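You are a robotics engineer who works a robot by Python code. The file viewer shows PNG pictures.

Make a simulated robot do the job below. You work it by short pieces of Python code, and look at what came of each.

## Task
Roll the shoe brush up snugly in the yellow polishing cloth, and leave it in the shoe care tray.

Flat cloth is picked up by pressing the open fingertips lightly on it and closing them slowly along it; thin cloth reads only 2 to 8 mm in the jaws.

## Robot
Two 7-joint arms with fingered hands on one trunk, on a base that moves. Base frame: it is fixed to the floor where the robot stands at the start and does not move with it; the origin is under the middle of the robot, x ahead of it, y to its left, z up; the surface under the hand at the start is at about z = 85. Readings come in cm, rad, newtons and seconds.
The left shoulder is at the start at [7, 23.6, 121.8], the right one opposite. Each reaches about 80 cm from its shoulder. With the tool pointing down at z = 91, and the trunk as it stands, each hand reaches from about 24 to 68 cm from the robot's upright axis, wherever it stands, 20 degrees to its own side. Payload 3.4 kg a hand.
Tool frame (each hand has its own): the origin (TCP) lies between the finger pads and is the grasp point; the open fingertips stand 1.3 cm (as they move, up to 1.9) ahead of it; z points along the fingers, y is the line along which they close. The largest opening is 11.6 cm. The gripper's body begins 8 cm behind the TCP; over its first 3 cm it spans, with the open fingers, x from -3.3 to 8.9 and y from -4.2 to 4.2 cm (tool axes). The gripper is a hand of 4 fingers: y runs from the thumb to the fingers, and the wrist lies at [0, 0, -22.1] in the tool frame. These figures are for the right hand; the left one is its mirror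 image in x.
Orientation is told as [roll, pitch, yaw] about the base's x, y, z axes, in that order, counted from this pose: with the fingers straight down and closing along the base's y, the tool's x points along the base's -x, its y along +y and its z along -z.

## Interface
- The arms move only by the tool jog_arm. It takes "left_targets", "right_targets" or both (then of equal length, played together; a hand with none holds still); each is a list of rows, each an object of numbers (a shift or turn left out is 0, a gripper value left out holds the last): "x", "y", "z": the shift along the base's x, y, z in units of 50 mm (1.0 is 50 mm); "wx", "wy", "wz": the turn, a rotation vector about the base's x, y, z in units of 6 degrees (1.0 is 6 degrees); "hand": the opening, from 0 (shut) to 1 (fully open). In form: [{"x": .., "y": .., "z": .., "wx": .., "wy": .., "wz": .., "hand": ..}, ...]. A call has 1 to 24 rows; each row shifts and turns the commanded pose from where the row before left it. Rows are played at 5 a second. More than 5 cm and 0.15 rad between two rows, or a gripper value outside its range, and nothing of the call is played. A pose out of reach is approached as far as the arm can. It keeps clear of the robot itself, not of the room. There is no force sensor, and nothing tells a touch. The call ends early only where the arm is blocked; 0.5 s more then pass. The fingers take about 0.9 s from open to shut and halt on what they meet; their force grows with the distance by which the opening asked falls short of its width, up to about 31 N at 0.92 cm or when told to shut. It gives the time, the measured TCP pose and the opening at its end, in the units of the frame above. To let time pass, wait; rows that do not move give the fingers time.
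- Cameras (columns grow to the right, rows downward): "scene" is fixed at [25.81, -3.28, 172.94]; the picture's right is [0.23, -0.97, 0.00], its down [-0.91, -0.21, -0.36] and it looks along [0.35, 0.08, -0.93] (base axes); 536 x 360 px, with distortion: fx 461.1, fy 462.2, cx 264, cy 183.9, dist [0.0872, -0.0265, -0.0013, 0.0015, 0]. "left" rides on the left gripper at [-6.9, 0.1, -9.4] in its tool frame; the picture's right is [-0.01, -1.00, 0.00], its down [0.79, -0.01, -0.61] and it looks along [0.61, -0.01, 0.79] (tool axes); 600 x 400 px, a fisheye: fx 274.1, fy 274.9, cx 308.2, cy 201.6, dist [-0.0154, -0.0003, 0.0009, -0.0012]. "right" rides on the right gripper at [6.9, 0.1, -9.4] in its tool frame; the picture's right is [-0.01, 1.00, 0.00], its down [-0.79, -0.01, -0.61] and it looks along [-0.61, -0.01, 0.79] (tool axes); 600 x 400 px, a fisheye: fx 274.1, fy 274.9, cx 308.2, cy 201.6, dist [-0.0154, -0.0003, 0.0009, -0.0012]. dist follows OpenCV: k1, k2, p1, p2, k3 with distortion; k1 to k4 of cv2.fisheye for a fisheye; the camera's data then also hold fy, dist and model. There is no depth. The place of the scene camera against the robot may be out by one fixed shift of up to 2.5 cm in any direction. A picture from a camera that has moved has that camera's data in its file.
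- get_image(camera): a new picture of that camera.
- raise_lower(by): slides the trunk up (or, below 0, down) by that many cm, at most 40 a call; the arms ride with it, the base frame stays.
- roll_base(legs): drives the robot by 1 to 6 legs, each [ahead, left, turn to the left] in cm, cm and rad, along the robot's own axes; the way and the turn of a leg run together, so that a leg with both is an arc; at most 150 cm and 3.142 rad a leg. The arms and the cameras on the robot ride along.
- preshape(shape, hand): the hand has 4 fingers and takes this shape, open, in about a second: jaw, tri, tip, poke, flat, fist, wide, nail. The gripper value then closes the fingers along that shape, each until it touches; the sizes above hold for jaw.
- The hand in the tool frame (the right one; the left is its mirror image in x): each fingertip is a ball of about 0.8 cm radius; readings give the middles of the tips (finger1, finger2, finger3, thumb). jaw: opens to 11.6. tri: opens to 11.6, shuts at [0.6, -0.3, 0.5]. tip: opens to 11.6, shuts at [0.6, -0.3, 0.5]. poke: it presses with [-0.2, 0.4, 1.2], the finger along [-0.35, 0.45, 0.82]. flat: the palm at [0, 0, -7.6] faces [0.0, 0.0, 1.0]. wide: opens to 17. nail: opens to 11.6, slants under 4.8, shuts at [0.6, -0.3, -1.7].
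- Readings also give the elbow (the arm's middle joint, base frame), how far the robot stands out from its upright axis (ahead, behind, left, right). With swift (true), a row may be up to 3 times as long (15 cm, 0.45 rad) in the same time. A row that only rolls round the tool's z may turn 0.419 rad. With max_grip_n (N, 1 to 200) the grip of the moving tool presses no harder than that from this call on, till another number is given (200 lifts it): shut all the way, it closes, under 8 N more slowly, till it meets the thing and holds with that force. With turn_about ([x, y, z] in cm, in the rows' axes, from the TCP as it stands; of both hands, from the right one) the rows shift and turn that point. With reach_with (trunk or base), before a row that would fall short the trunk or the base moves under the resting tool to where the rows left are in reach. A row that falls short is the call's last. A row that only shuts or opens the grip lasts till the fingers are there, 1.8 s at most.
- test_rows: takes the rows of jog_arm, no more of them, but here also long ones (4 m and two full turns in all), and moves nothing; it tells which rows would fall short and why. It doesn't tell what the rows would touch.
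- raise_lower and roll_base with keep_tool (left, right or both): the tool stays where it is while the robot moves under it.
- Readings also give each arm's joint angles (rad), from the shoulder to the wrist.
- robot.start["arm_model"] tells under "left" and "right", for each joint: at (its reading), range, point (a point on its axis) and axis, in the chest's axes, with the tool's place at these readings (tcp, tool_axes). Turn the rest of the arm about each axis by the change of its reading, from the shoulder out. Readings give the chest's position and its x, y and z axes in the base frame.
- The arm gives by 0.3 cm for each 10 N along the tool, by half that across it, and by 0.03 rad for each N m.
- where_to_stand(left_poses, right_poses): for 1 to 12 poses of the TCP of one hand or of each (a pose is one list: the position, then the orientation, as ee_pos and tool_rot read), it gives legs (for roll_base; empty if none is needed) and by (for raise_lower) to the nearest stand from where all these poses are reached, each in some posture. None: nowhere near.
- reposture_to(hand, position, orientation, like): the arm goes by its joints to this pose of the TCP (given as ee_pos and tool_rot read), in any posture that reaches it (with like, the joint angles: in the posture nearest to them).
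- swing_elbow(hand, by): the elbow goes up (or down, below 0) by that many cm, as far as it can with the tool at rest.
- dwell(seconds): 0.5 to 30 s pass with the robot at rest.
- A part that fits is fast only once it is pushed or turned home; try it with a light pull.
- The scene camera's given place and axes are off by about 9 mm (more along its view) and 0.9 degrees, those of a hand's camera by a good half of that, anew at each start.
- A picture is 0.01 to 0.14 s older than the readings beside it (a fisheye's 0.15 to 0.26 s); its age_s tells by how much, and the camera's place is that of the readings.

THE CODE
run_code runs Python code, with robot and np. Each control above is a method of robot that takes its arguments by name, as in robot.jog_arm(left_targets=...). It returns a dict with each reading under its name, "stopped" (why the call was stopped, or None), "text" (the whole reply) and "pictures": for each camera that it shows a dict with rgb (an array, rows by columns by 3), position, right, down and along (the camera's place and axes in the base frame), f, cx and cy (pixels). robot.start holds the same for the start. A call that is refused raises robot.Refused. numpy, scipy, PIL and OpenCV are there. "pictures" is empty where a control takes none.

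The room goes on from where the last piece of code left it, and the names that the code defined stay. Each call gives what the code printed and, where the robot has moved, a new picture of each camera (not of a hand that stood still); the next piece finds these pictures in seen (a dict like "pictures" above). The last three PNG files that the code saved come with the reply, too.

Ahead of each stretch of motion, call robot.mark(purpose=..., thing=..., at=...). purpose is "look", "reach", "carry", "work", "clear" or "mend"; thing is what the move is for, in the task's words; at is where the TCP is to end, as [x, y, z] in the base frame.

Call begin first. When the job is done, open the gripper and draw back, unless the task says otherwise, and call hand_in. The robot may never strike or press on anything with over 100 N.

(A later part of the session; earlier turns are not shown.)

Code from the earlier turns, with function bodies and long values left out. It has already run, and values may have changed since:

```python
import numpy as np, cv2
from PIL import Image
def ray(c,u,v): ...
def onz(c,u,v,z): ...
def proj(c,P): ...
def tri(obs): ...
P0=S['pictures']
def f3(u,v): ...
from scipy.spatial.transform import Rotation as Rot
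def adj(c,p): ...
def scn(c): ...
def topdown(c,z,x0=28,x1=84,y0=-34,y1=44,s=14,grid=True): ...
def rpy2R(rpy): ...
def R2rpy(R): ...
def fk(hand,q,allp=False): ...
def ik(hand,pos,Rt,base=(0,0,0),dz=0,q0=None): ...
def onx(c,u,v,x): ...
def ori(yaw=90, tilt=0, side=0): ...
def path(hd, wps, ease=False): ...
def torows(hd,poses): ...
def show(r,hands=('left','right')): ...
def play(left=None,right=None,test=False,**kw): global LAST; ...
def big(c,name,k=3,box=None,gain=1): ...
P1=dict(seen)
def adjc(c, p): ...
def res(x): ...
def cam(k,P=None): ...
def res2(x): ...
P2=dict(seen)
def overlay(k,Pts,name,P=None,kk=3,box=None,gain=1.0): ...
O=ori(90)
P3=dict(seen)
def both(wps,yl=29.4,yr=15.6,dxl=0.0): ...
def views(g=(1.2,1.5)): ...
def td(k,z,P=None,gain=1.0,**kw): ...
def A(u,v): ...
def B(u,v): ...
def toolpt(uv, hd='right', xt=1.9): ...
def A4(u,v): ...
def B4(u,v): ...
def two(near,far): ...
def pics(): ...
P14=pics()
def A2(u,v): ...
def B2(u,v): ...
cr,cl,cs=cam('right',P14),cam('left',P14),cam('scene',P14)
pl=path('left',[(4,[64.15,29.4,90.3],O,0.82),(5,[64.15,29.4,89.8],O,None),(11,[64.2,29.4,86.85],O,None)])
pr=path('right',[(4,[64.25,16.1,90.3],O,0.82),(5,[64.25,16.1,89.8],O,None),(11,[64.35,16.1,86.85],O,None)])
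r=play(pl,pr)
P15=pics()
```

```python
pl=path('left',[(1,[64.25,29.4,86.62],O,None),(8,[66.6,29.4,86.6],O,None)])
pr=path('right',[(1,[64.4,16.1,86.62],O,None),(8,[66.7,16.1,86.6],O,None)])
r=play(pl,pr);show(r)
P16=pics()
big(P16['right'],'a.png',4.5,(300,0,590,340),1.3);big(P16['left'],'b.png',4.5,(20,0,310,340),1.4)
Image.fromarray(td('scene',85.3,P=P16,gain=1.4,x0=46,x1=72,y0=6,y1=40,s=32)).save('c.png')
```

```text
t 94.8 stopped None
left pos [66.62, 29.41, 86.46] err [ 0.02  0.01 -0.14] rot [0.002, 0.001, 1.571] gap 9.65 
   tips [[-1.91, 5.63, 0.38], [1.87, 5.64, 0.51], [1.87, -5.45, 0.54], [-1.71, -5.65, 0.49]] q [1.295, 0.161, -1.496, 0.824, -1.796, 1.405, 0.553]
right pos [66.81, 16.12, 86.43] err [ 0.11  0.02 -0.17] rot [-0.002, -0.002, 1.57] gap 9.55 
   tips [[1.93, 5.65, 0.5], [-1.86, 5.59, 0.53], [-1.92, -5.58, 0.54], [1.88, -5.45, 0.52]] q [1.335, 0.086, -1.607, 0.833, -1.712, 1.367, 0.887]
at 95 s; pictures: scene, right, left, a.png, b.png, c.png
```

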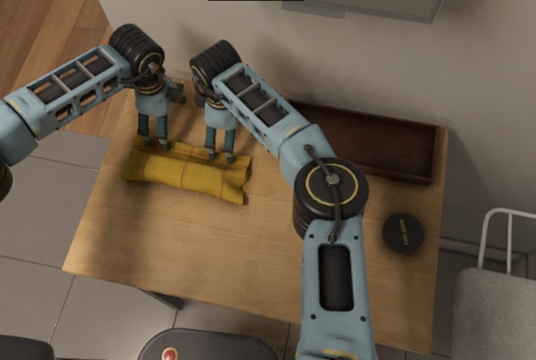

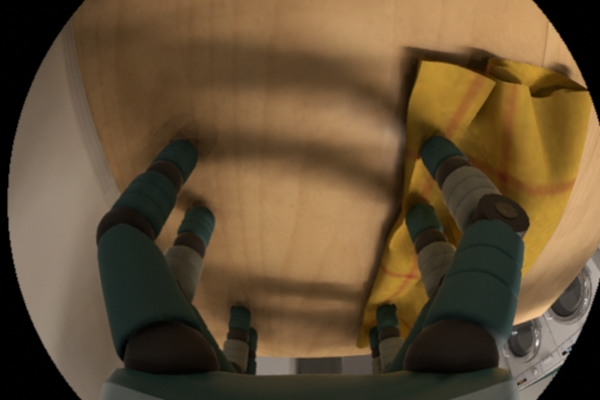

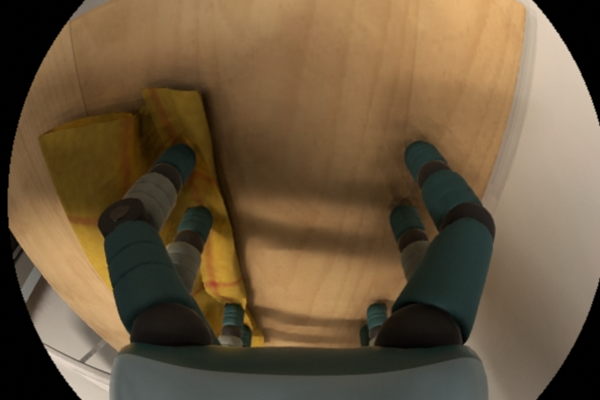

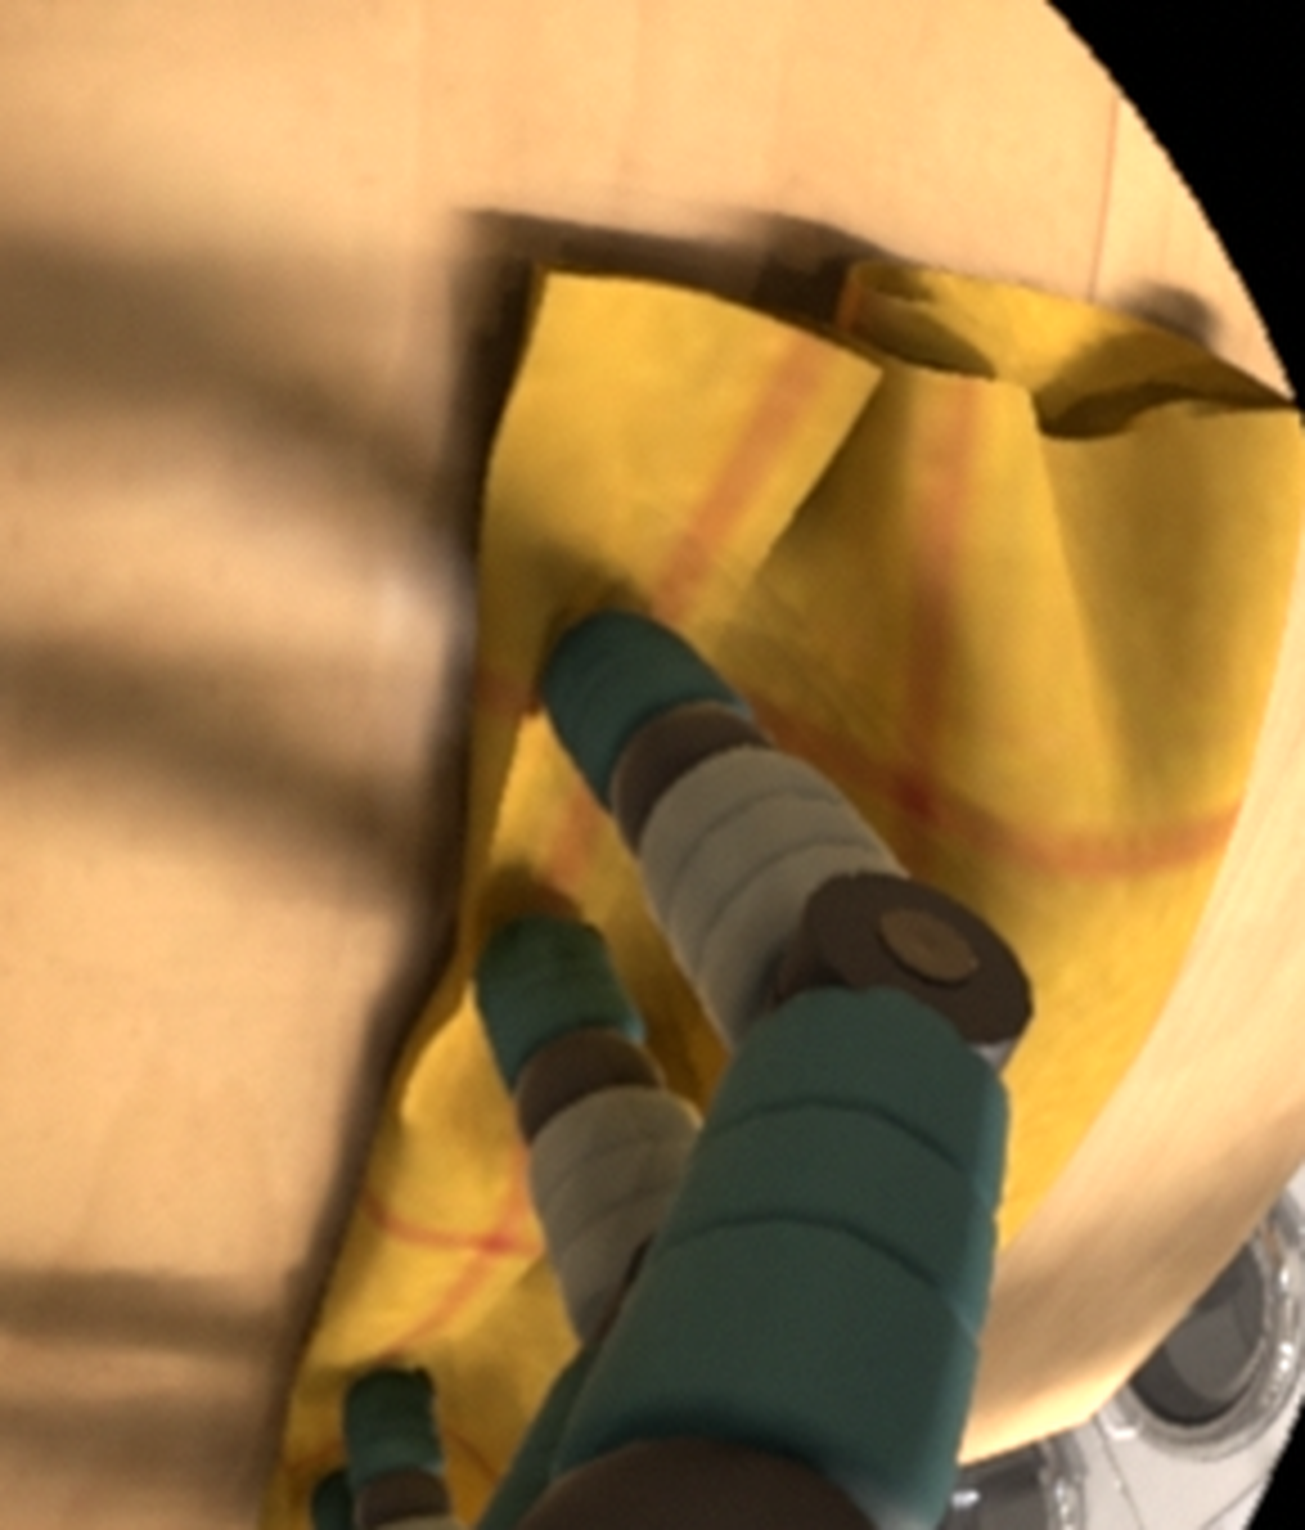

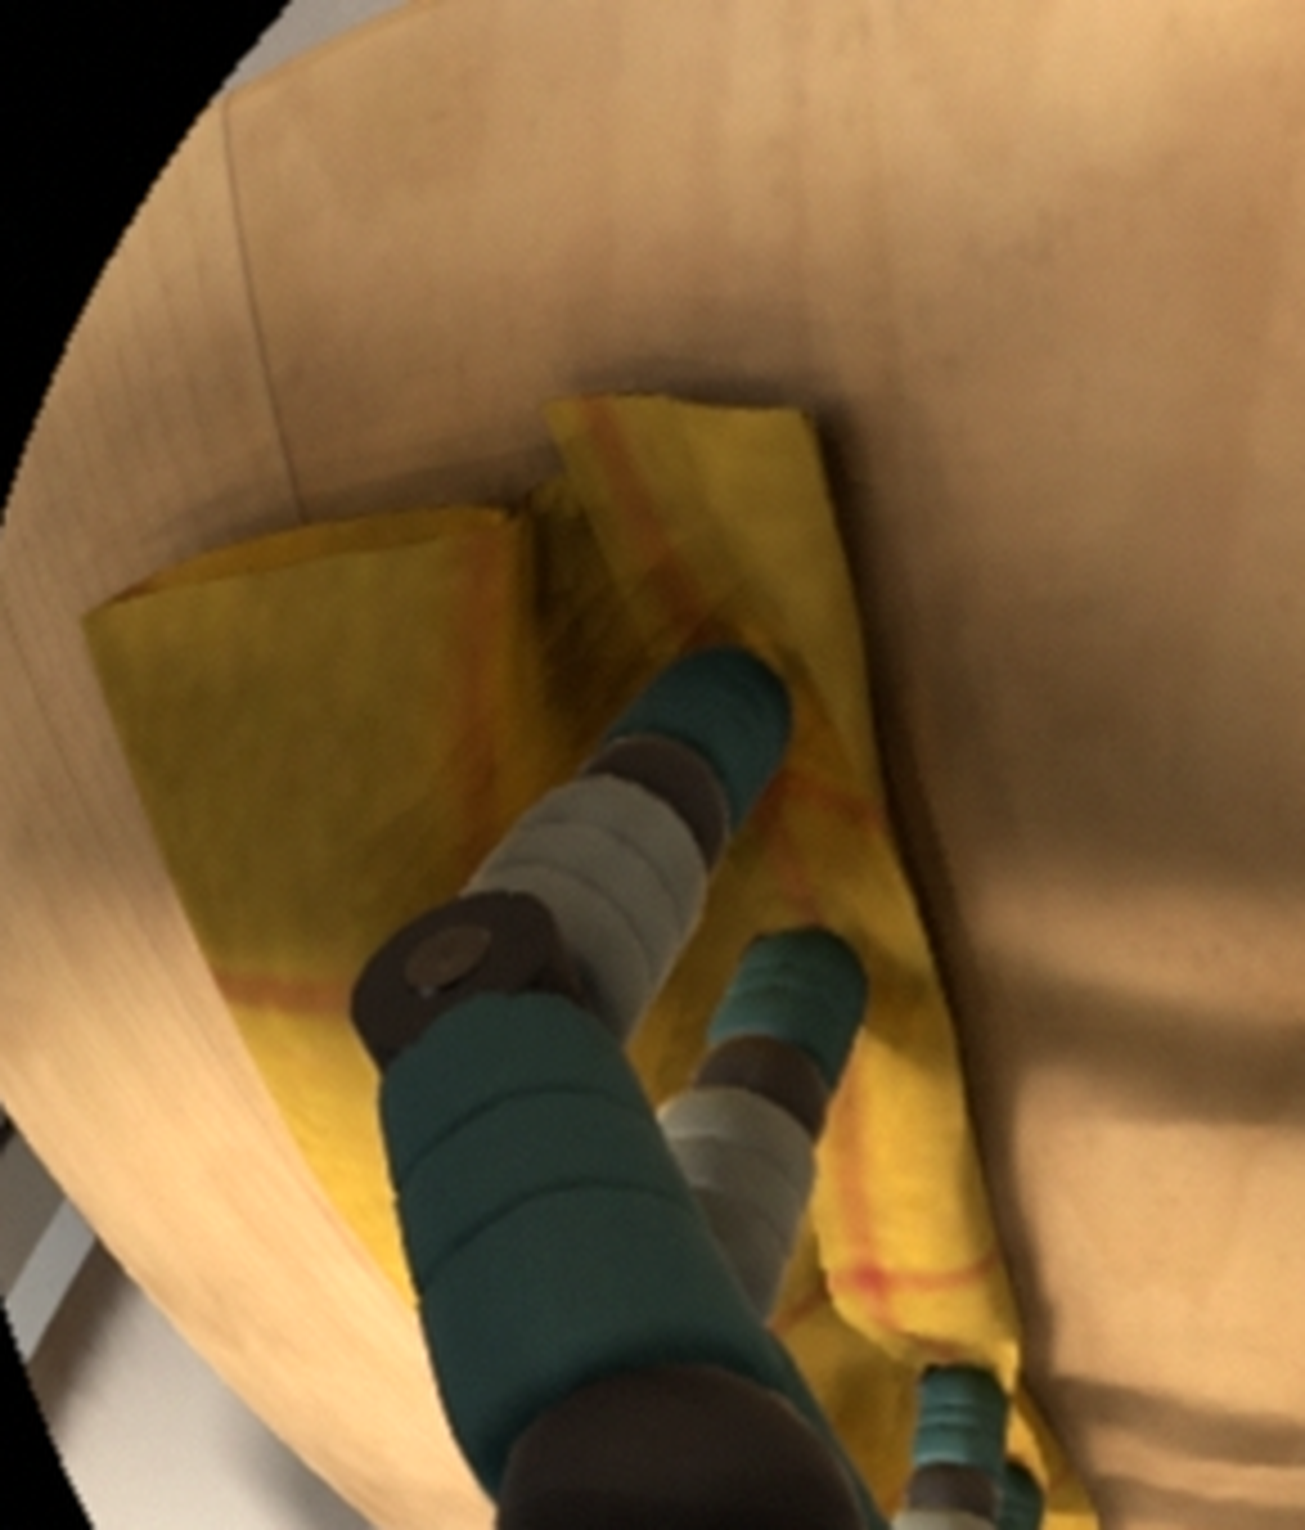

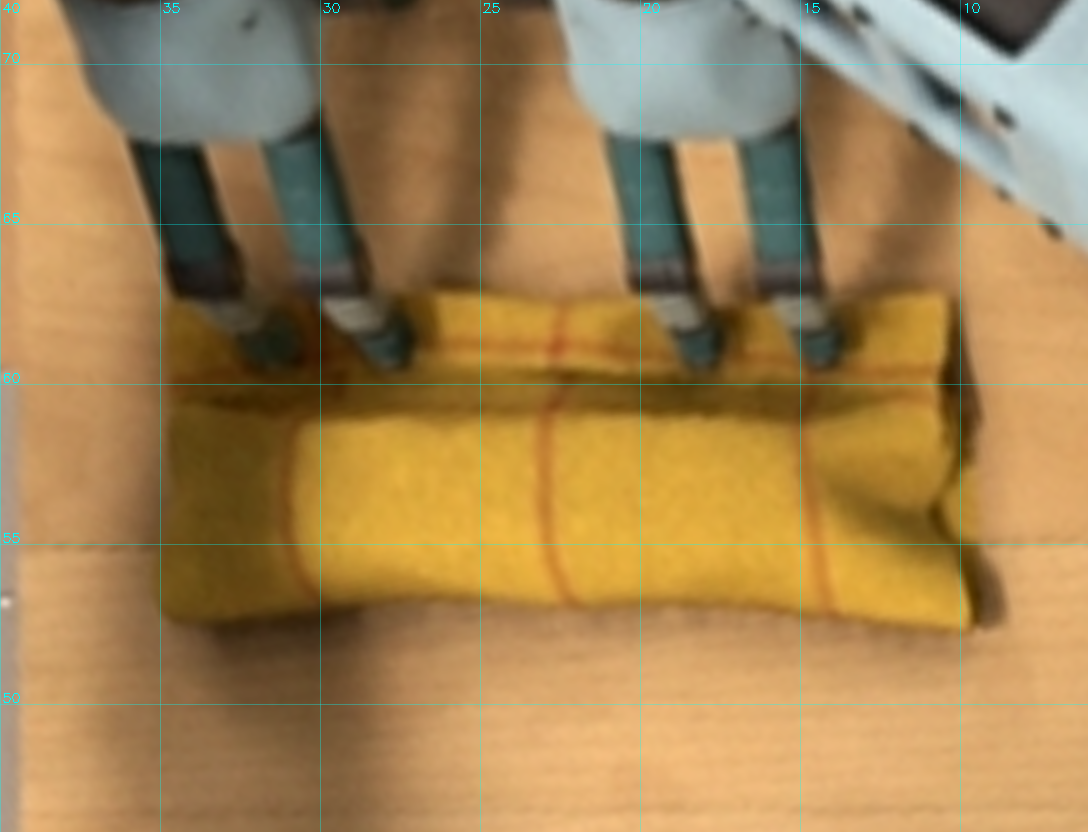

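```python
pl=path('left',[(1,[66.65,29.4,86.52],O,None),(11,[67.1,29.4,86.48],O,0.28)])
pr=path('right',[(1,[66.75,16.1,86.54],O,None),(11,[67.2,16.1,86.5],O,0.28)])
r=play(pl,pr);show(r)
P17=pics()
big(P17['right'],'a.png',4.5,(300,0,590,340),1.3);big(P17['left'],'b.png',4.5,(20,0,310,340),1.4)
Image.fromarray(td('scene',85.3,P=P17,gain=1.4,x0=46,x1=72,y0=6,y1=40,s=32)).save('c.png')
```

```text
t 100.4 stopped None
left pos [67.23, 29.35, 86.43] err [ 0.13 -0.05 -0.05] rot [0.002, 0.001, 1.571] gap 3.22 
   tips [[-1.95, 2.32, 0.37], [1.88, 2.6, 0.5], [1.96, -2.39, 0.45], [-1.91, -2.46, 0.37]] q [1.297, 0.127, -1.494, 0.759, -1.792, 1.4, 0.524]
right pos [67.3, 16.1, 86.32] err [ 0.1   0.   -0.18] rot [-0.004, -0.002, 1.57] gap 3.25 
   tips [[1.84, 2.39, 0.51], [-1.82, 2.4, 0.36], [-1.82, -2.35, 0.45], [1.91, -2.46, 0.34]] q [1.333, 0.056, -1.604, 0.771, -1.707, 1.363, 0.853]
at 101 s; pictures: scene, right, left, a.png, b.png, c.png
```

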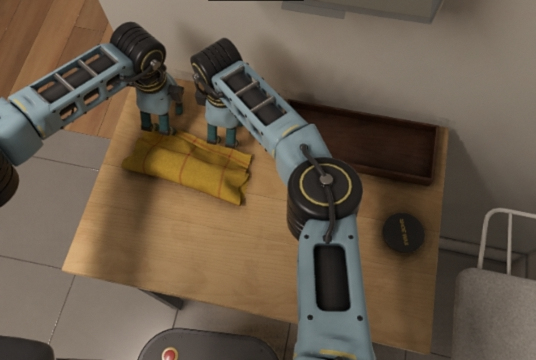

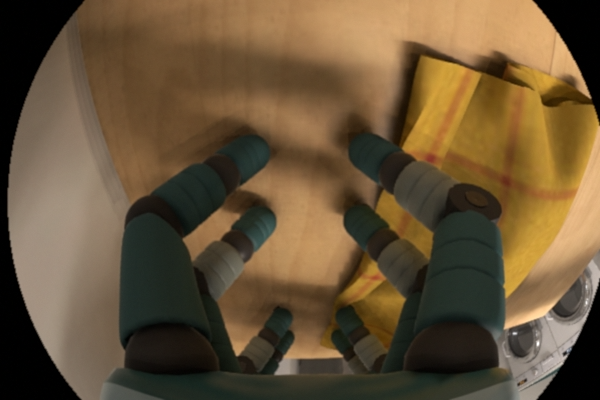

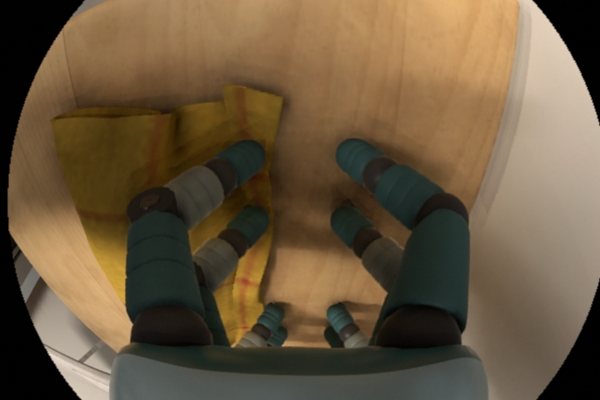

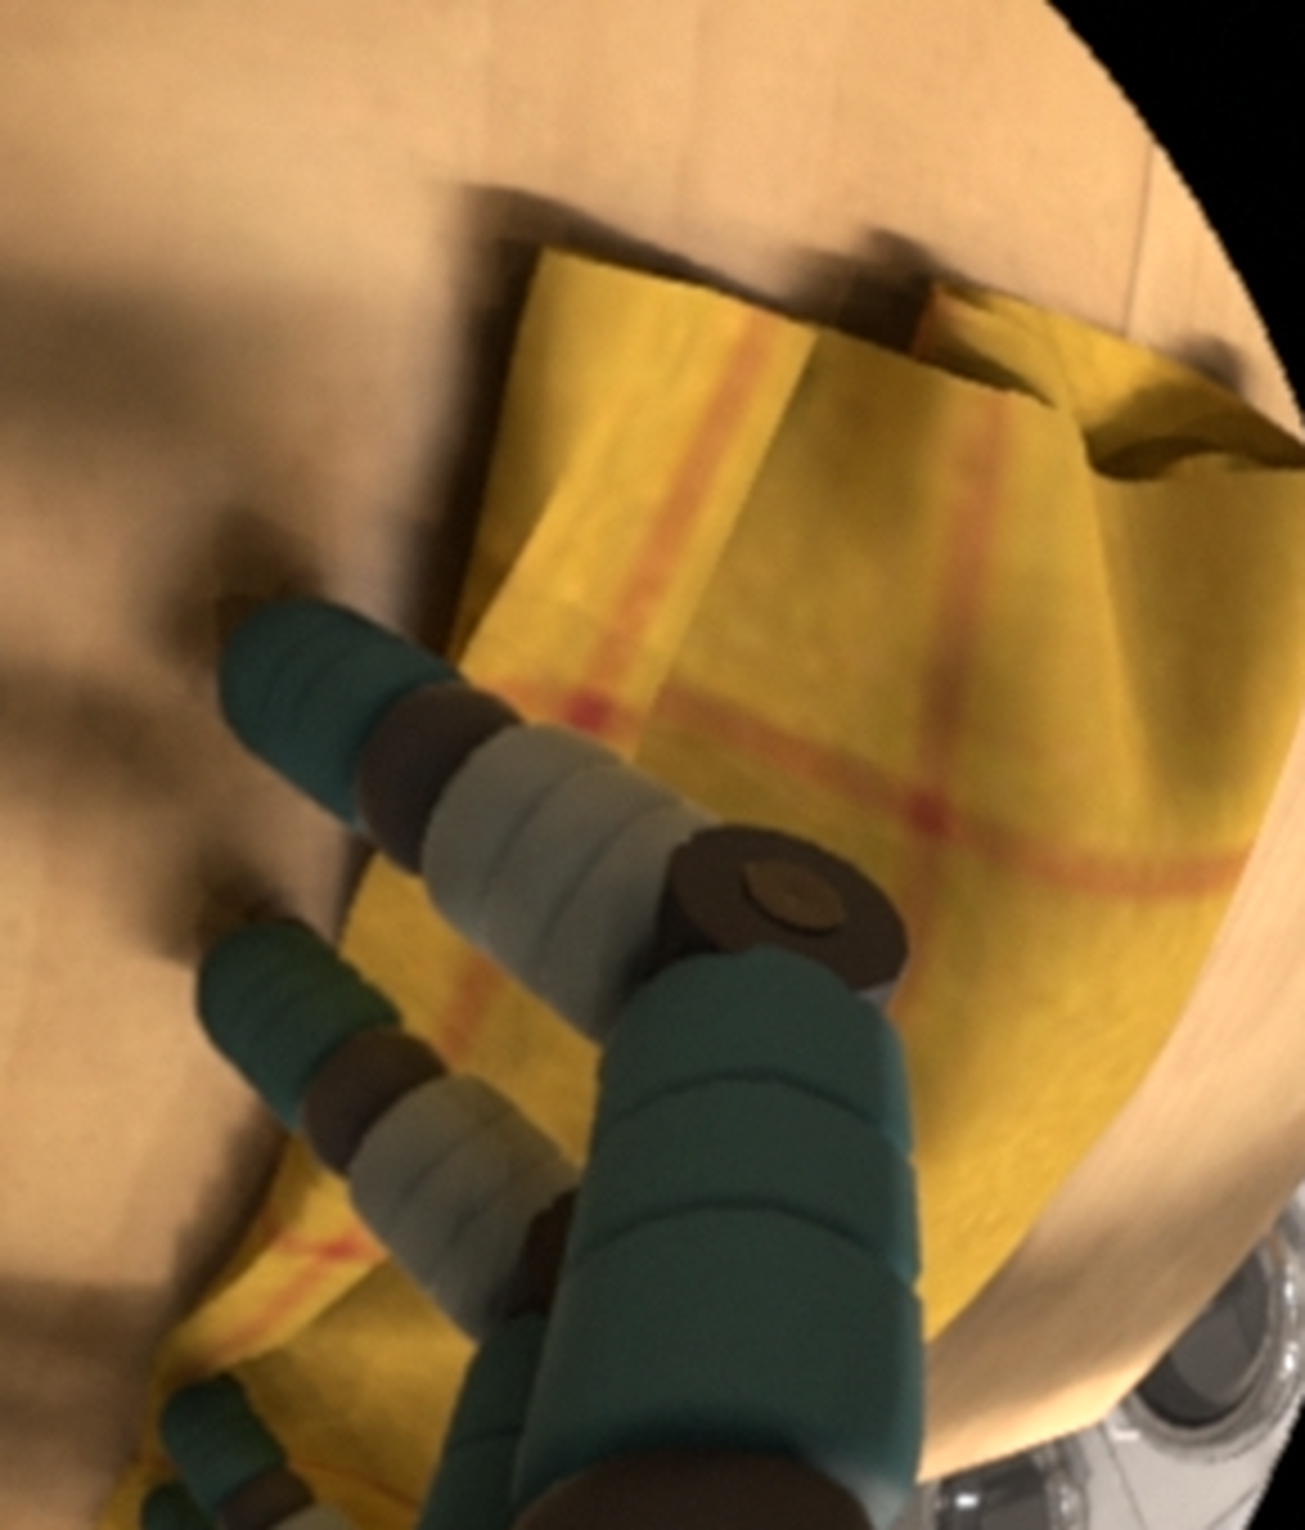

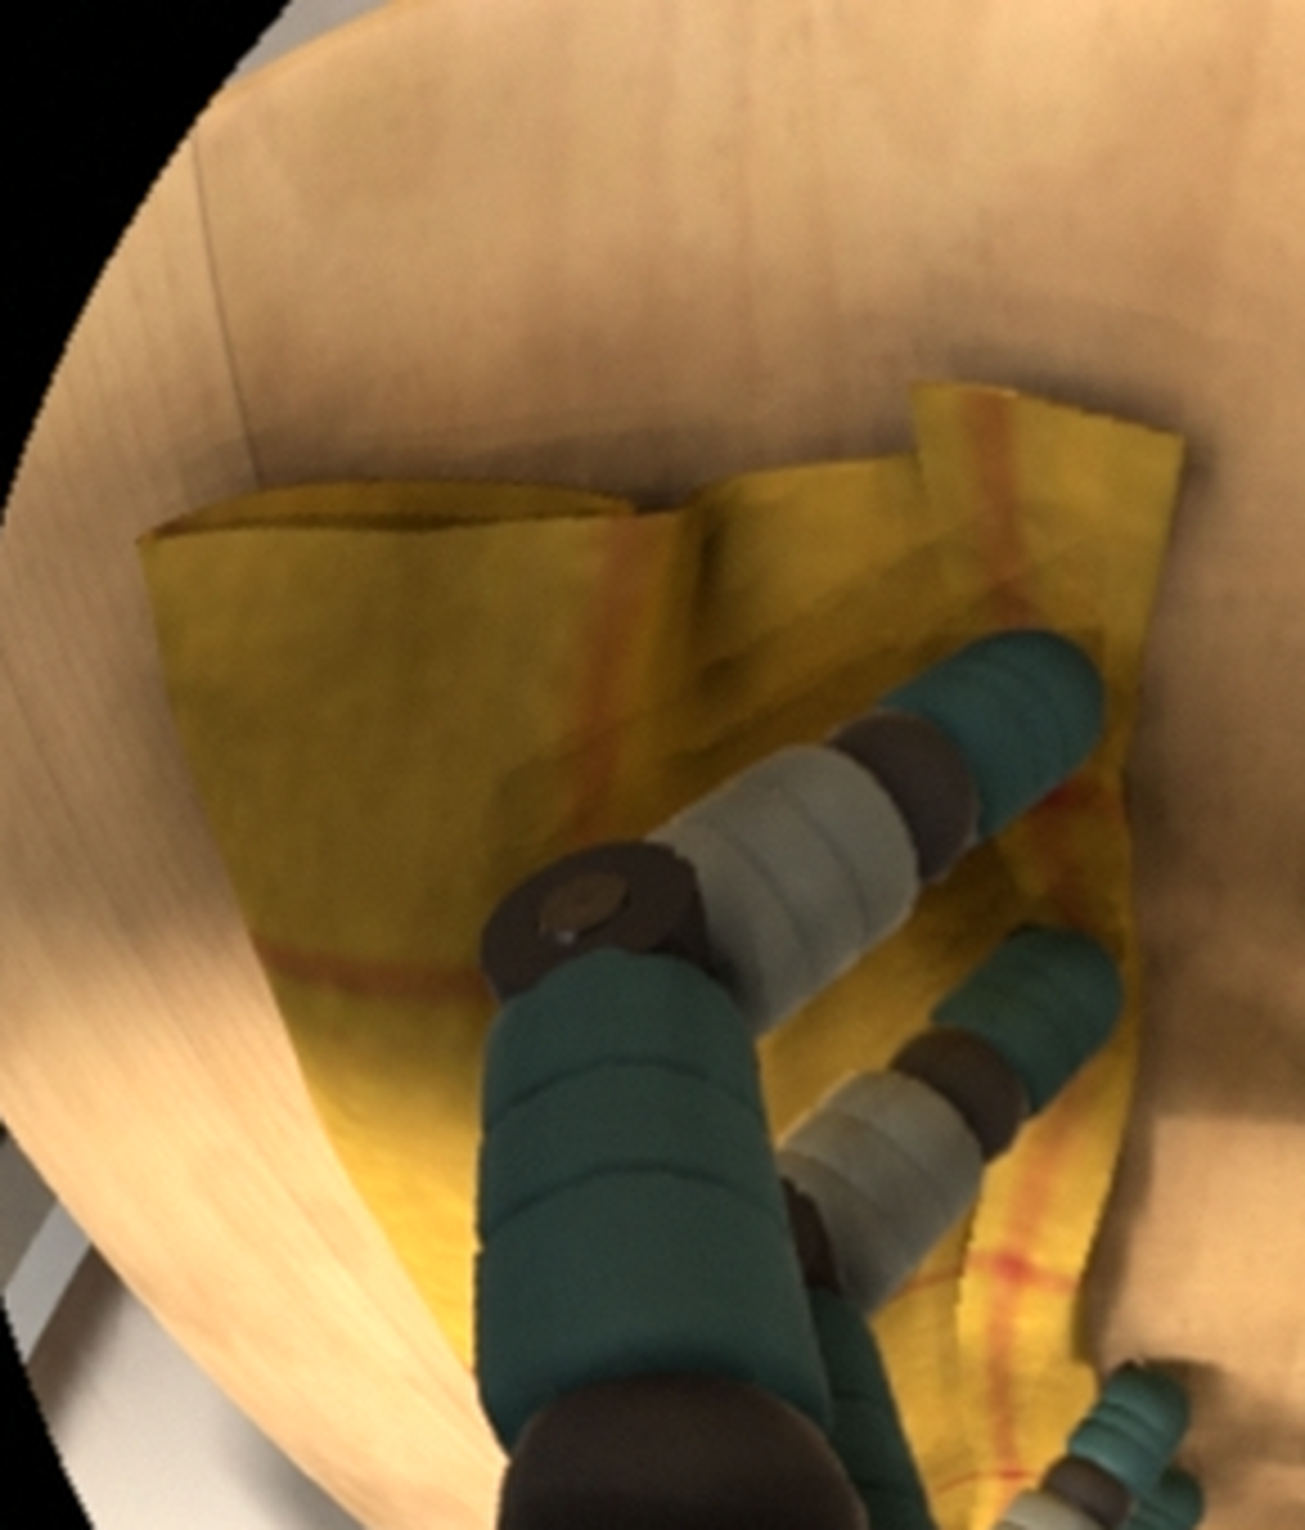

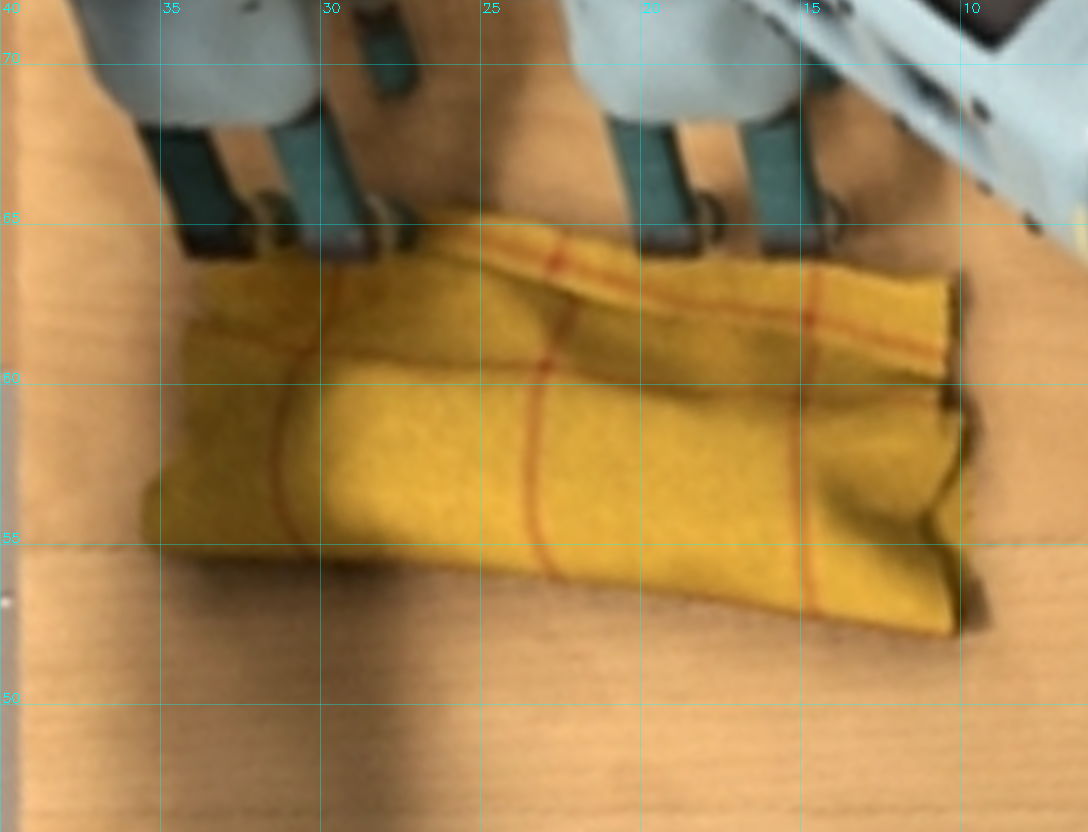

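```python
print(P3.keys(),[P3[k]['position'] for k in P3])
cs0=cam('scene',P2)
big(P2['scene'],'a.png',9,(265,85,460,200),1.7)
big(P0['right'],'b.png',8,(262,130,470,230),1.6)
big(P1['right'],'c.png',8,(40,130,220,260),1.6)
```

```text
dict_keys(['scene', 'right', 'left']) [array([ 25.81,  -3.28, 172.94]), array([55.82, 15.46, 97.62]), array([ 49.82,  49.6 , 110.34])]
at 101 s; pictures: a.png, b.png, c.png
```

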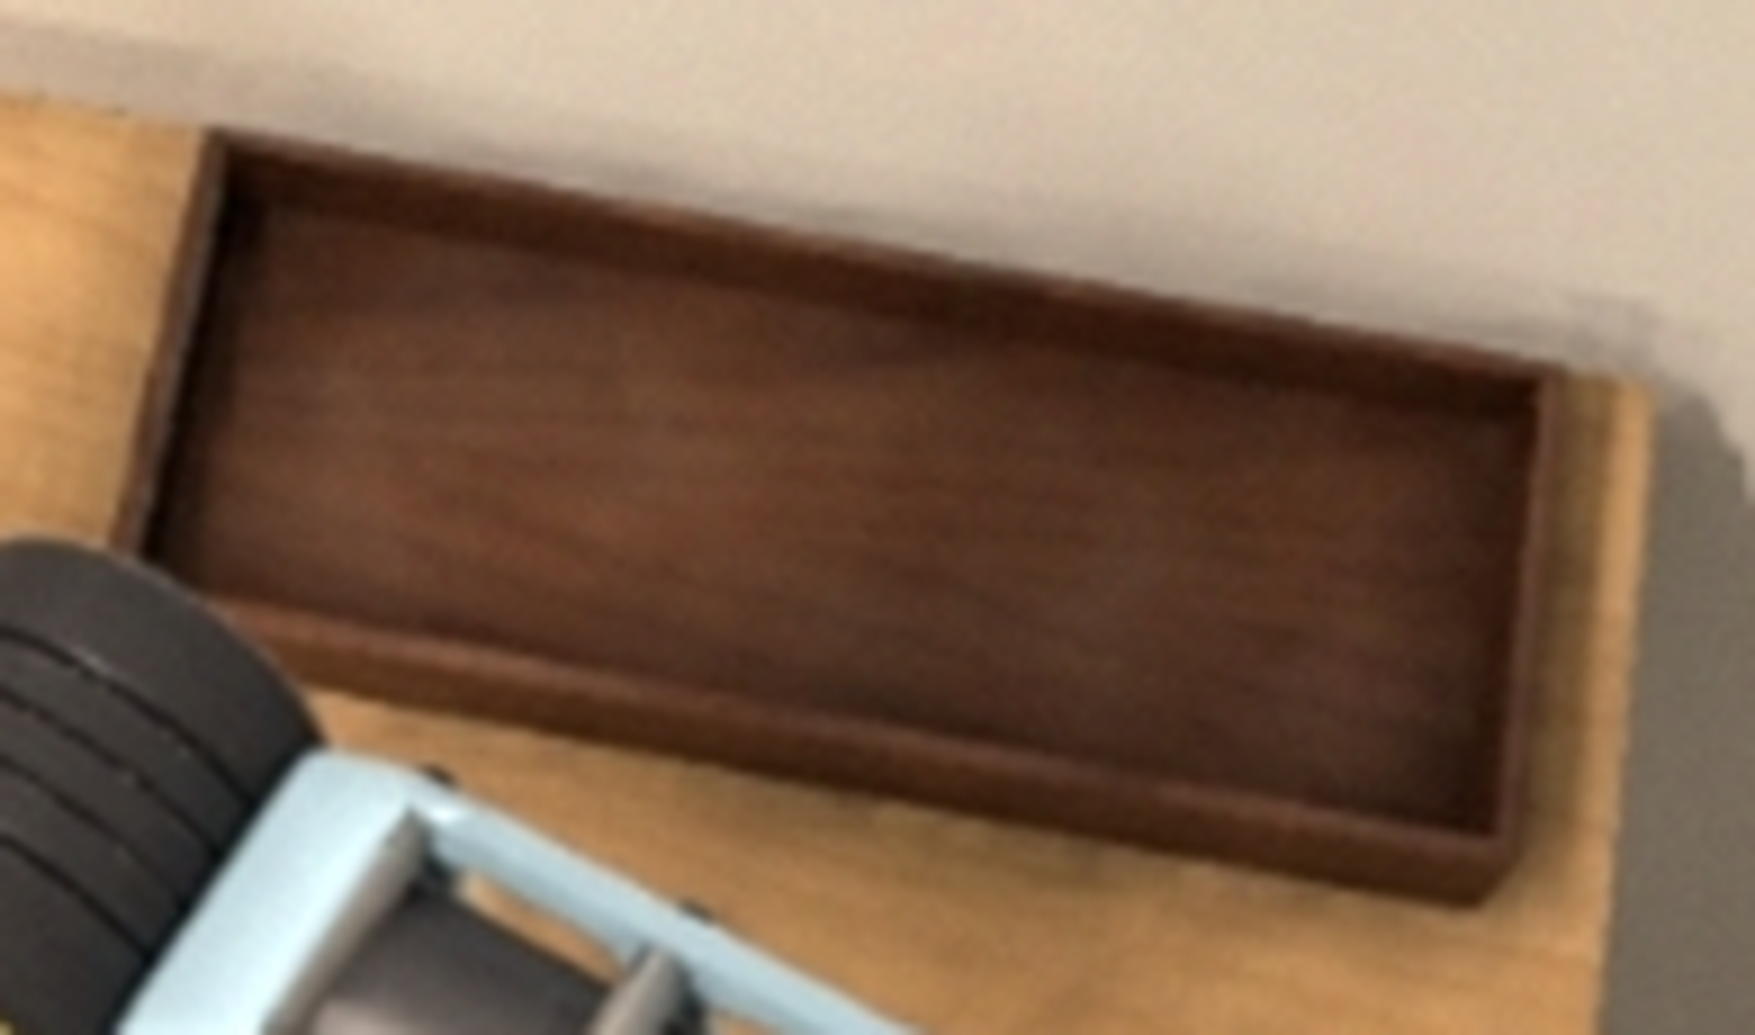

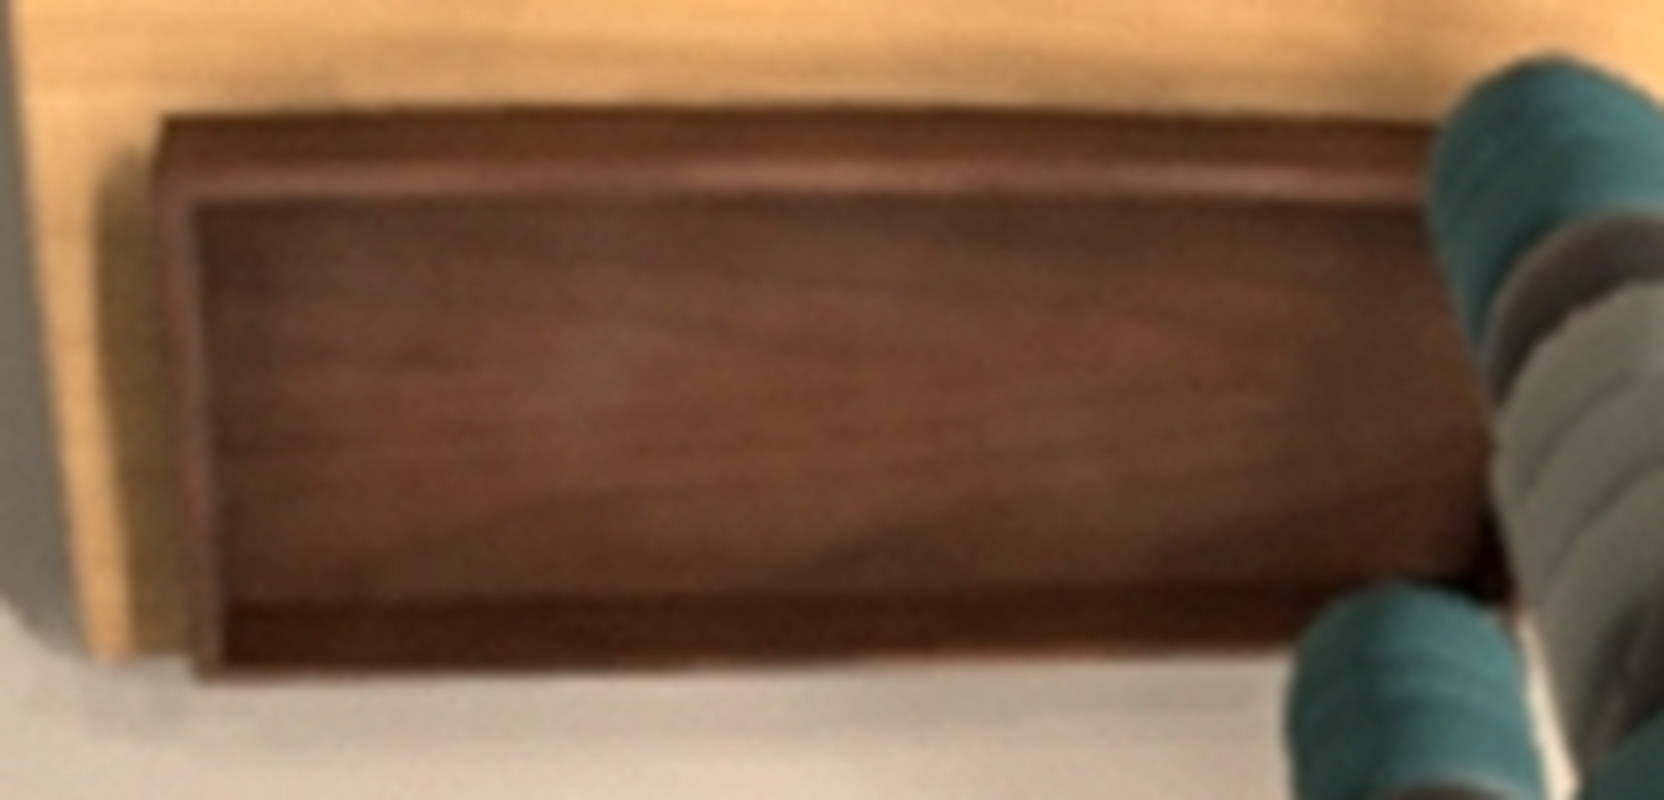

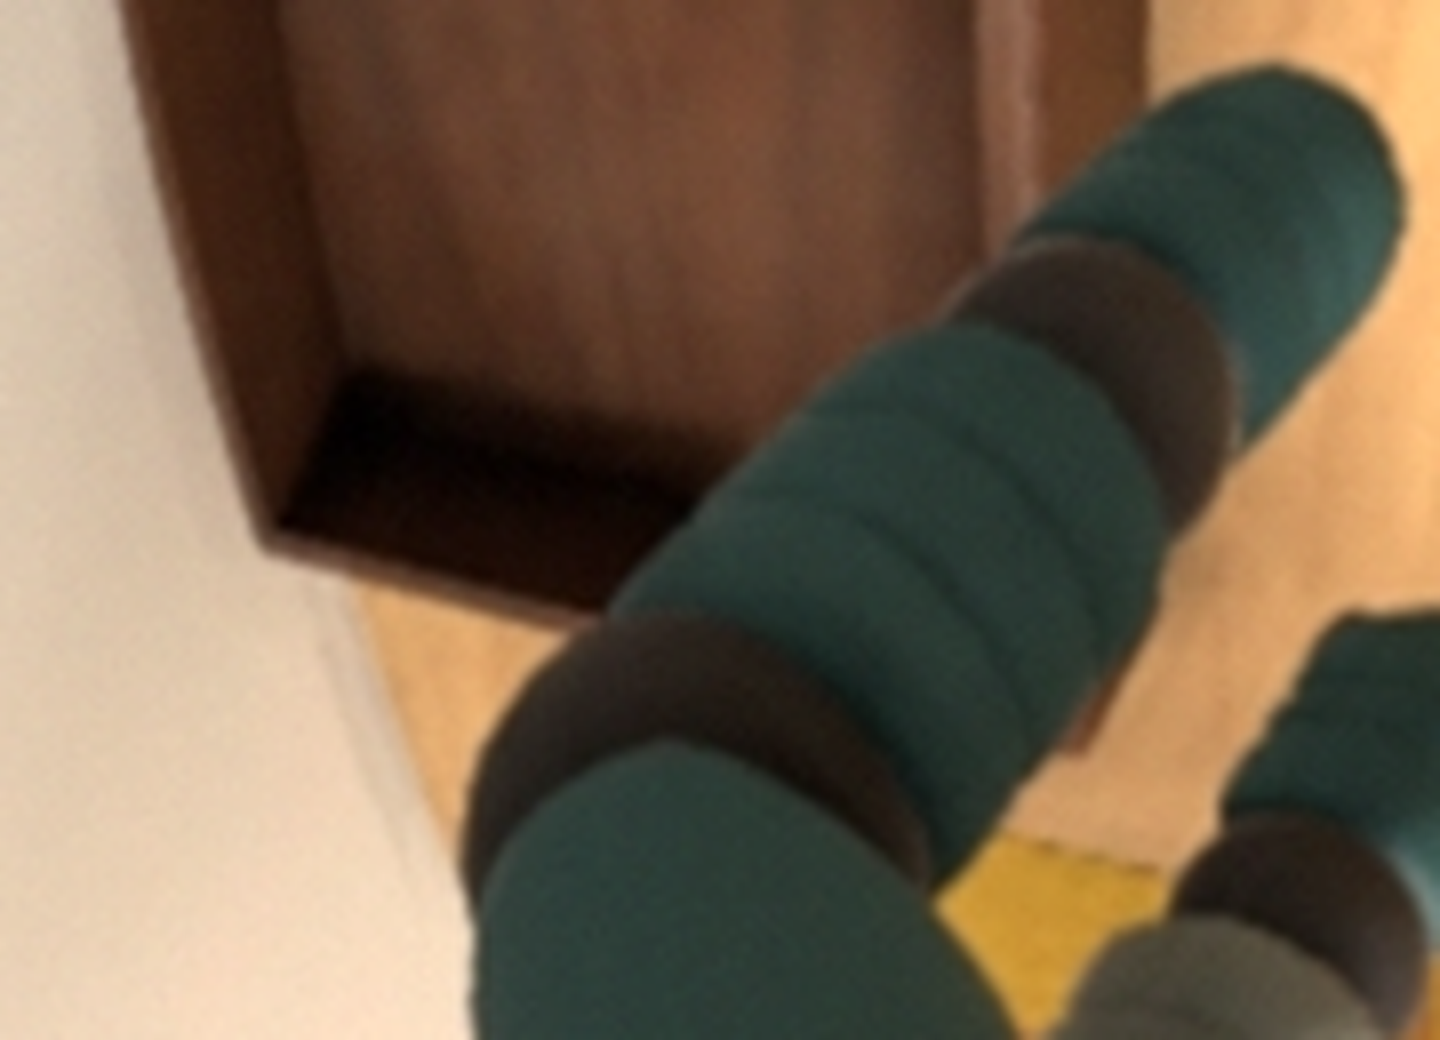

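```python
def Z(k,x0,y0): return lambda u,v:((u+.5)/k-.5+x0,(v+.5)/k-.5+y0)
a_,b_,c_=Z(9,265,85),Z(8,262,130),Z(8,40,130)
r0c,r1c=cam('right',P0),cam('right',P1)
print('far left outer top',tri([(cs0,*a_(207,126)),(r1c,*c_(262,550))]))
print('far left inner top',tri([(cs0,*a_(224,150)),(r1c,*c_(280,522))]))
print('far right outer top',tri([(cs0,*a_(1560,365)),(r0c,*b_(197,684))]))
print('near right bottom',onz(cs0,*a_(1482,910),85),onz(r0c,*b_(163,118),85))
for z in(87.5,88): print(z,'near right inner top',onz(cs0,*a_(1497,835),z),onz(r0c,*b_(192,208),z),'far right inner',onz(cs0,*a_(1540,380),z),onz(r0c,*b_(222,664),z),'near left inner',onz(r1c,*c_(978,100),z))
print('near wall foot',onz(r1c,*c_(1145,50),85))
for z in(85.3,85.6,86): print(z,'far wall foot',onz(r1c,*c_(300,150),z),onz(r0c,*b_(800,592),z),onz(cs0,*a_(800,290),z))
l3=cam('left',P3)
# wall: foot of its end at the floor and a point on its edge, from the left camera
Zb=Z(3,100,0)
print('wall foot',onz(l3,*Zb(845,140),0),onz(l3,*Zb(852,300),8),'table far corner',onz(l3,*Zb(1260,413),85))
big(P3['left'],'a.png',5,(330,20,600,260),1.2)
```

```text
far left outer top (array([76.29,  5.51, 87.81]), [0.02, 0.02])
far left inner top (array([75.79,  5.  , 87.75]), [0.03, 0.03])
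far right outer top (array([ 76.85, -25.38,  87.29]), [0.02, 0.02])
near right bottom [ 64.38 -25.61  85.  ] [ 64.42 -25.43  85.  ]
87.5 near right inner top [ 65.04 -25.05  87.5 ] [ 65.11 -24.73  87.5 ] far right inner [ 76.23 -24.9   87.5 ] [ 76.13 -24.79  87.5 ] near left inner [64.91 -2.12 87.5 ]
88 near right inner top [ 64.81 -24.91  88.  ] [ 64.84 -24.68  88.  ] far right inner [ 75.93 -24.76  88.  ] [ 75.72 -24.74  88.  ] near left inner [64.65 -2.42 88.  ]
near wall foot [64.28 -1.53 85.  ]
85.3 far wall foot [76.37  1.29 85.3 ] [ 76.14 -11.9   85.3 ] [76.4  -8.71 85.3 ]
85.6 far wall foot [76.04  1.08 85.6 ] [ 75.91 -11.97  85.6 ] [76.22 -8.69 85.6 ]
86 far wall foot [75.61  0.8  86.  ] [ 75.59 -12.07  86.  ] [75.99 -8.65 86.  ]
wall foot [79.26 41.5   0.  ] [79.81 20.81  8.  ] table far corner [77.04 40.12 85.  ]
at 101 s; pictures: a.png
```

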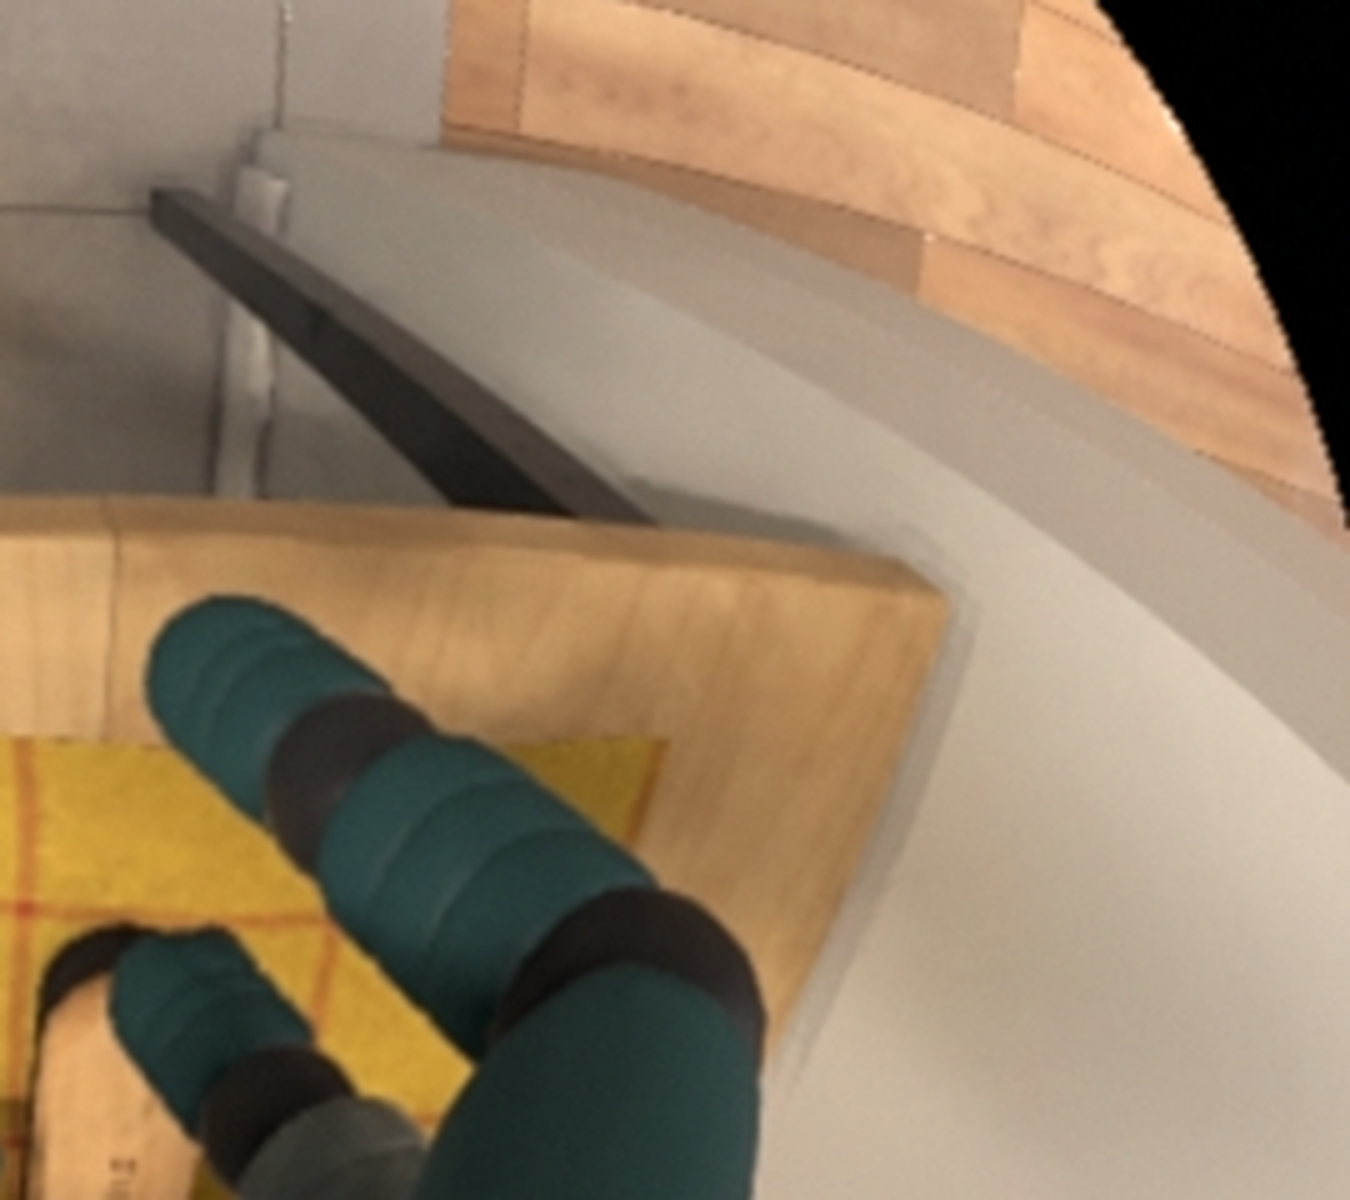

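```python
def ori2(yaw,tilt): return Rot.from_euler('z',yaw-90,degrees=True).as_matrix()@ori(90,tilt)
OG=ori2(84.5,10)
robot.mark(purpose='reach',thing='shoe brush rolled in the yellow polishing cloth',at=[56.2,22.4,87.9])
pl=path('left',[(2,[67.2,29.8,88.8],O,None),(5,[64.5,35.5,94],O,None),(10,[54,43,99],O,0.8)])
pr=path('right',[(2,[67.0,16.2,88.8],O,None),(5,[63.5,18.3,92.6],ori2(88,4),None),(10,[56.2,22.4,92.3],OG,0.68)])
r=play(pl,pr);show(r)
P18=pics()
big(P18['right'],'a.png',3.5,(90,0,550,380),1.3)
Image.fromarray(np.vstack([td(k,89.0,P=P18,gain=1.3,x0=50,x1=68,y0=6,y1=40,s=34) for k in('right','left')])).save('c.png')
```

```text
t 103.7 stopped None
left pos [53.87, 43.12, 98.88] err [-0.13  0.12 -0.12] rot [0.0, 0.001, 1.571] gap 9.37 
   tips [[-1.87, 5.43, 0.49], [1.86, 5.43, 0.45], [1.88, -5.42, 0.46], [-1.86, -5.38, 0.53]] q [1.396, 0.953, -1.379, 1.799, -1.662, 1.639, 0.716]
right pos [56.4, 22.5, 92.3] err [0.2 0.1 0. ] rot [-0.175, 0.002, 1.472] gap 7.75 
   tips [[1.92, 4.73, 0.39], [-1.94, 4.64, 0.37], [-1.86, -4.76, 0.54], [1.88, -4.67, 0.56]] q [1.45, 0.154, -1.669, 1.482, -1.859, 1.443, 1.581]
at 104 s; pictures: scene, right, left, a.png, c.png
```

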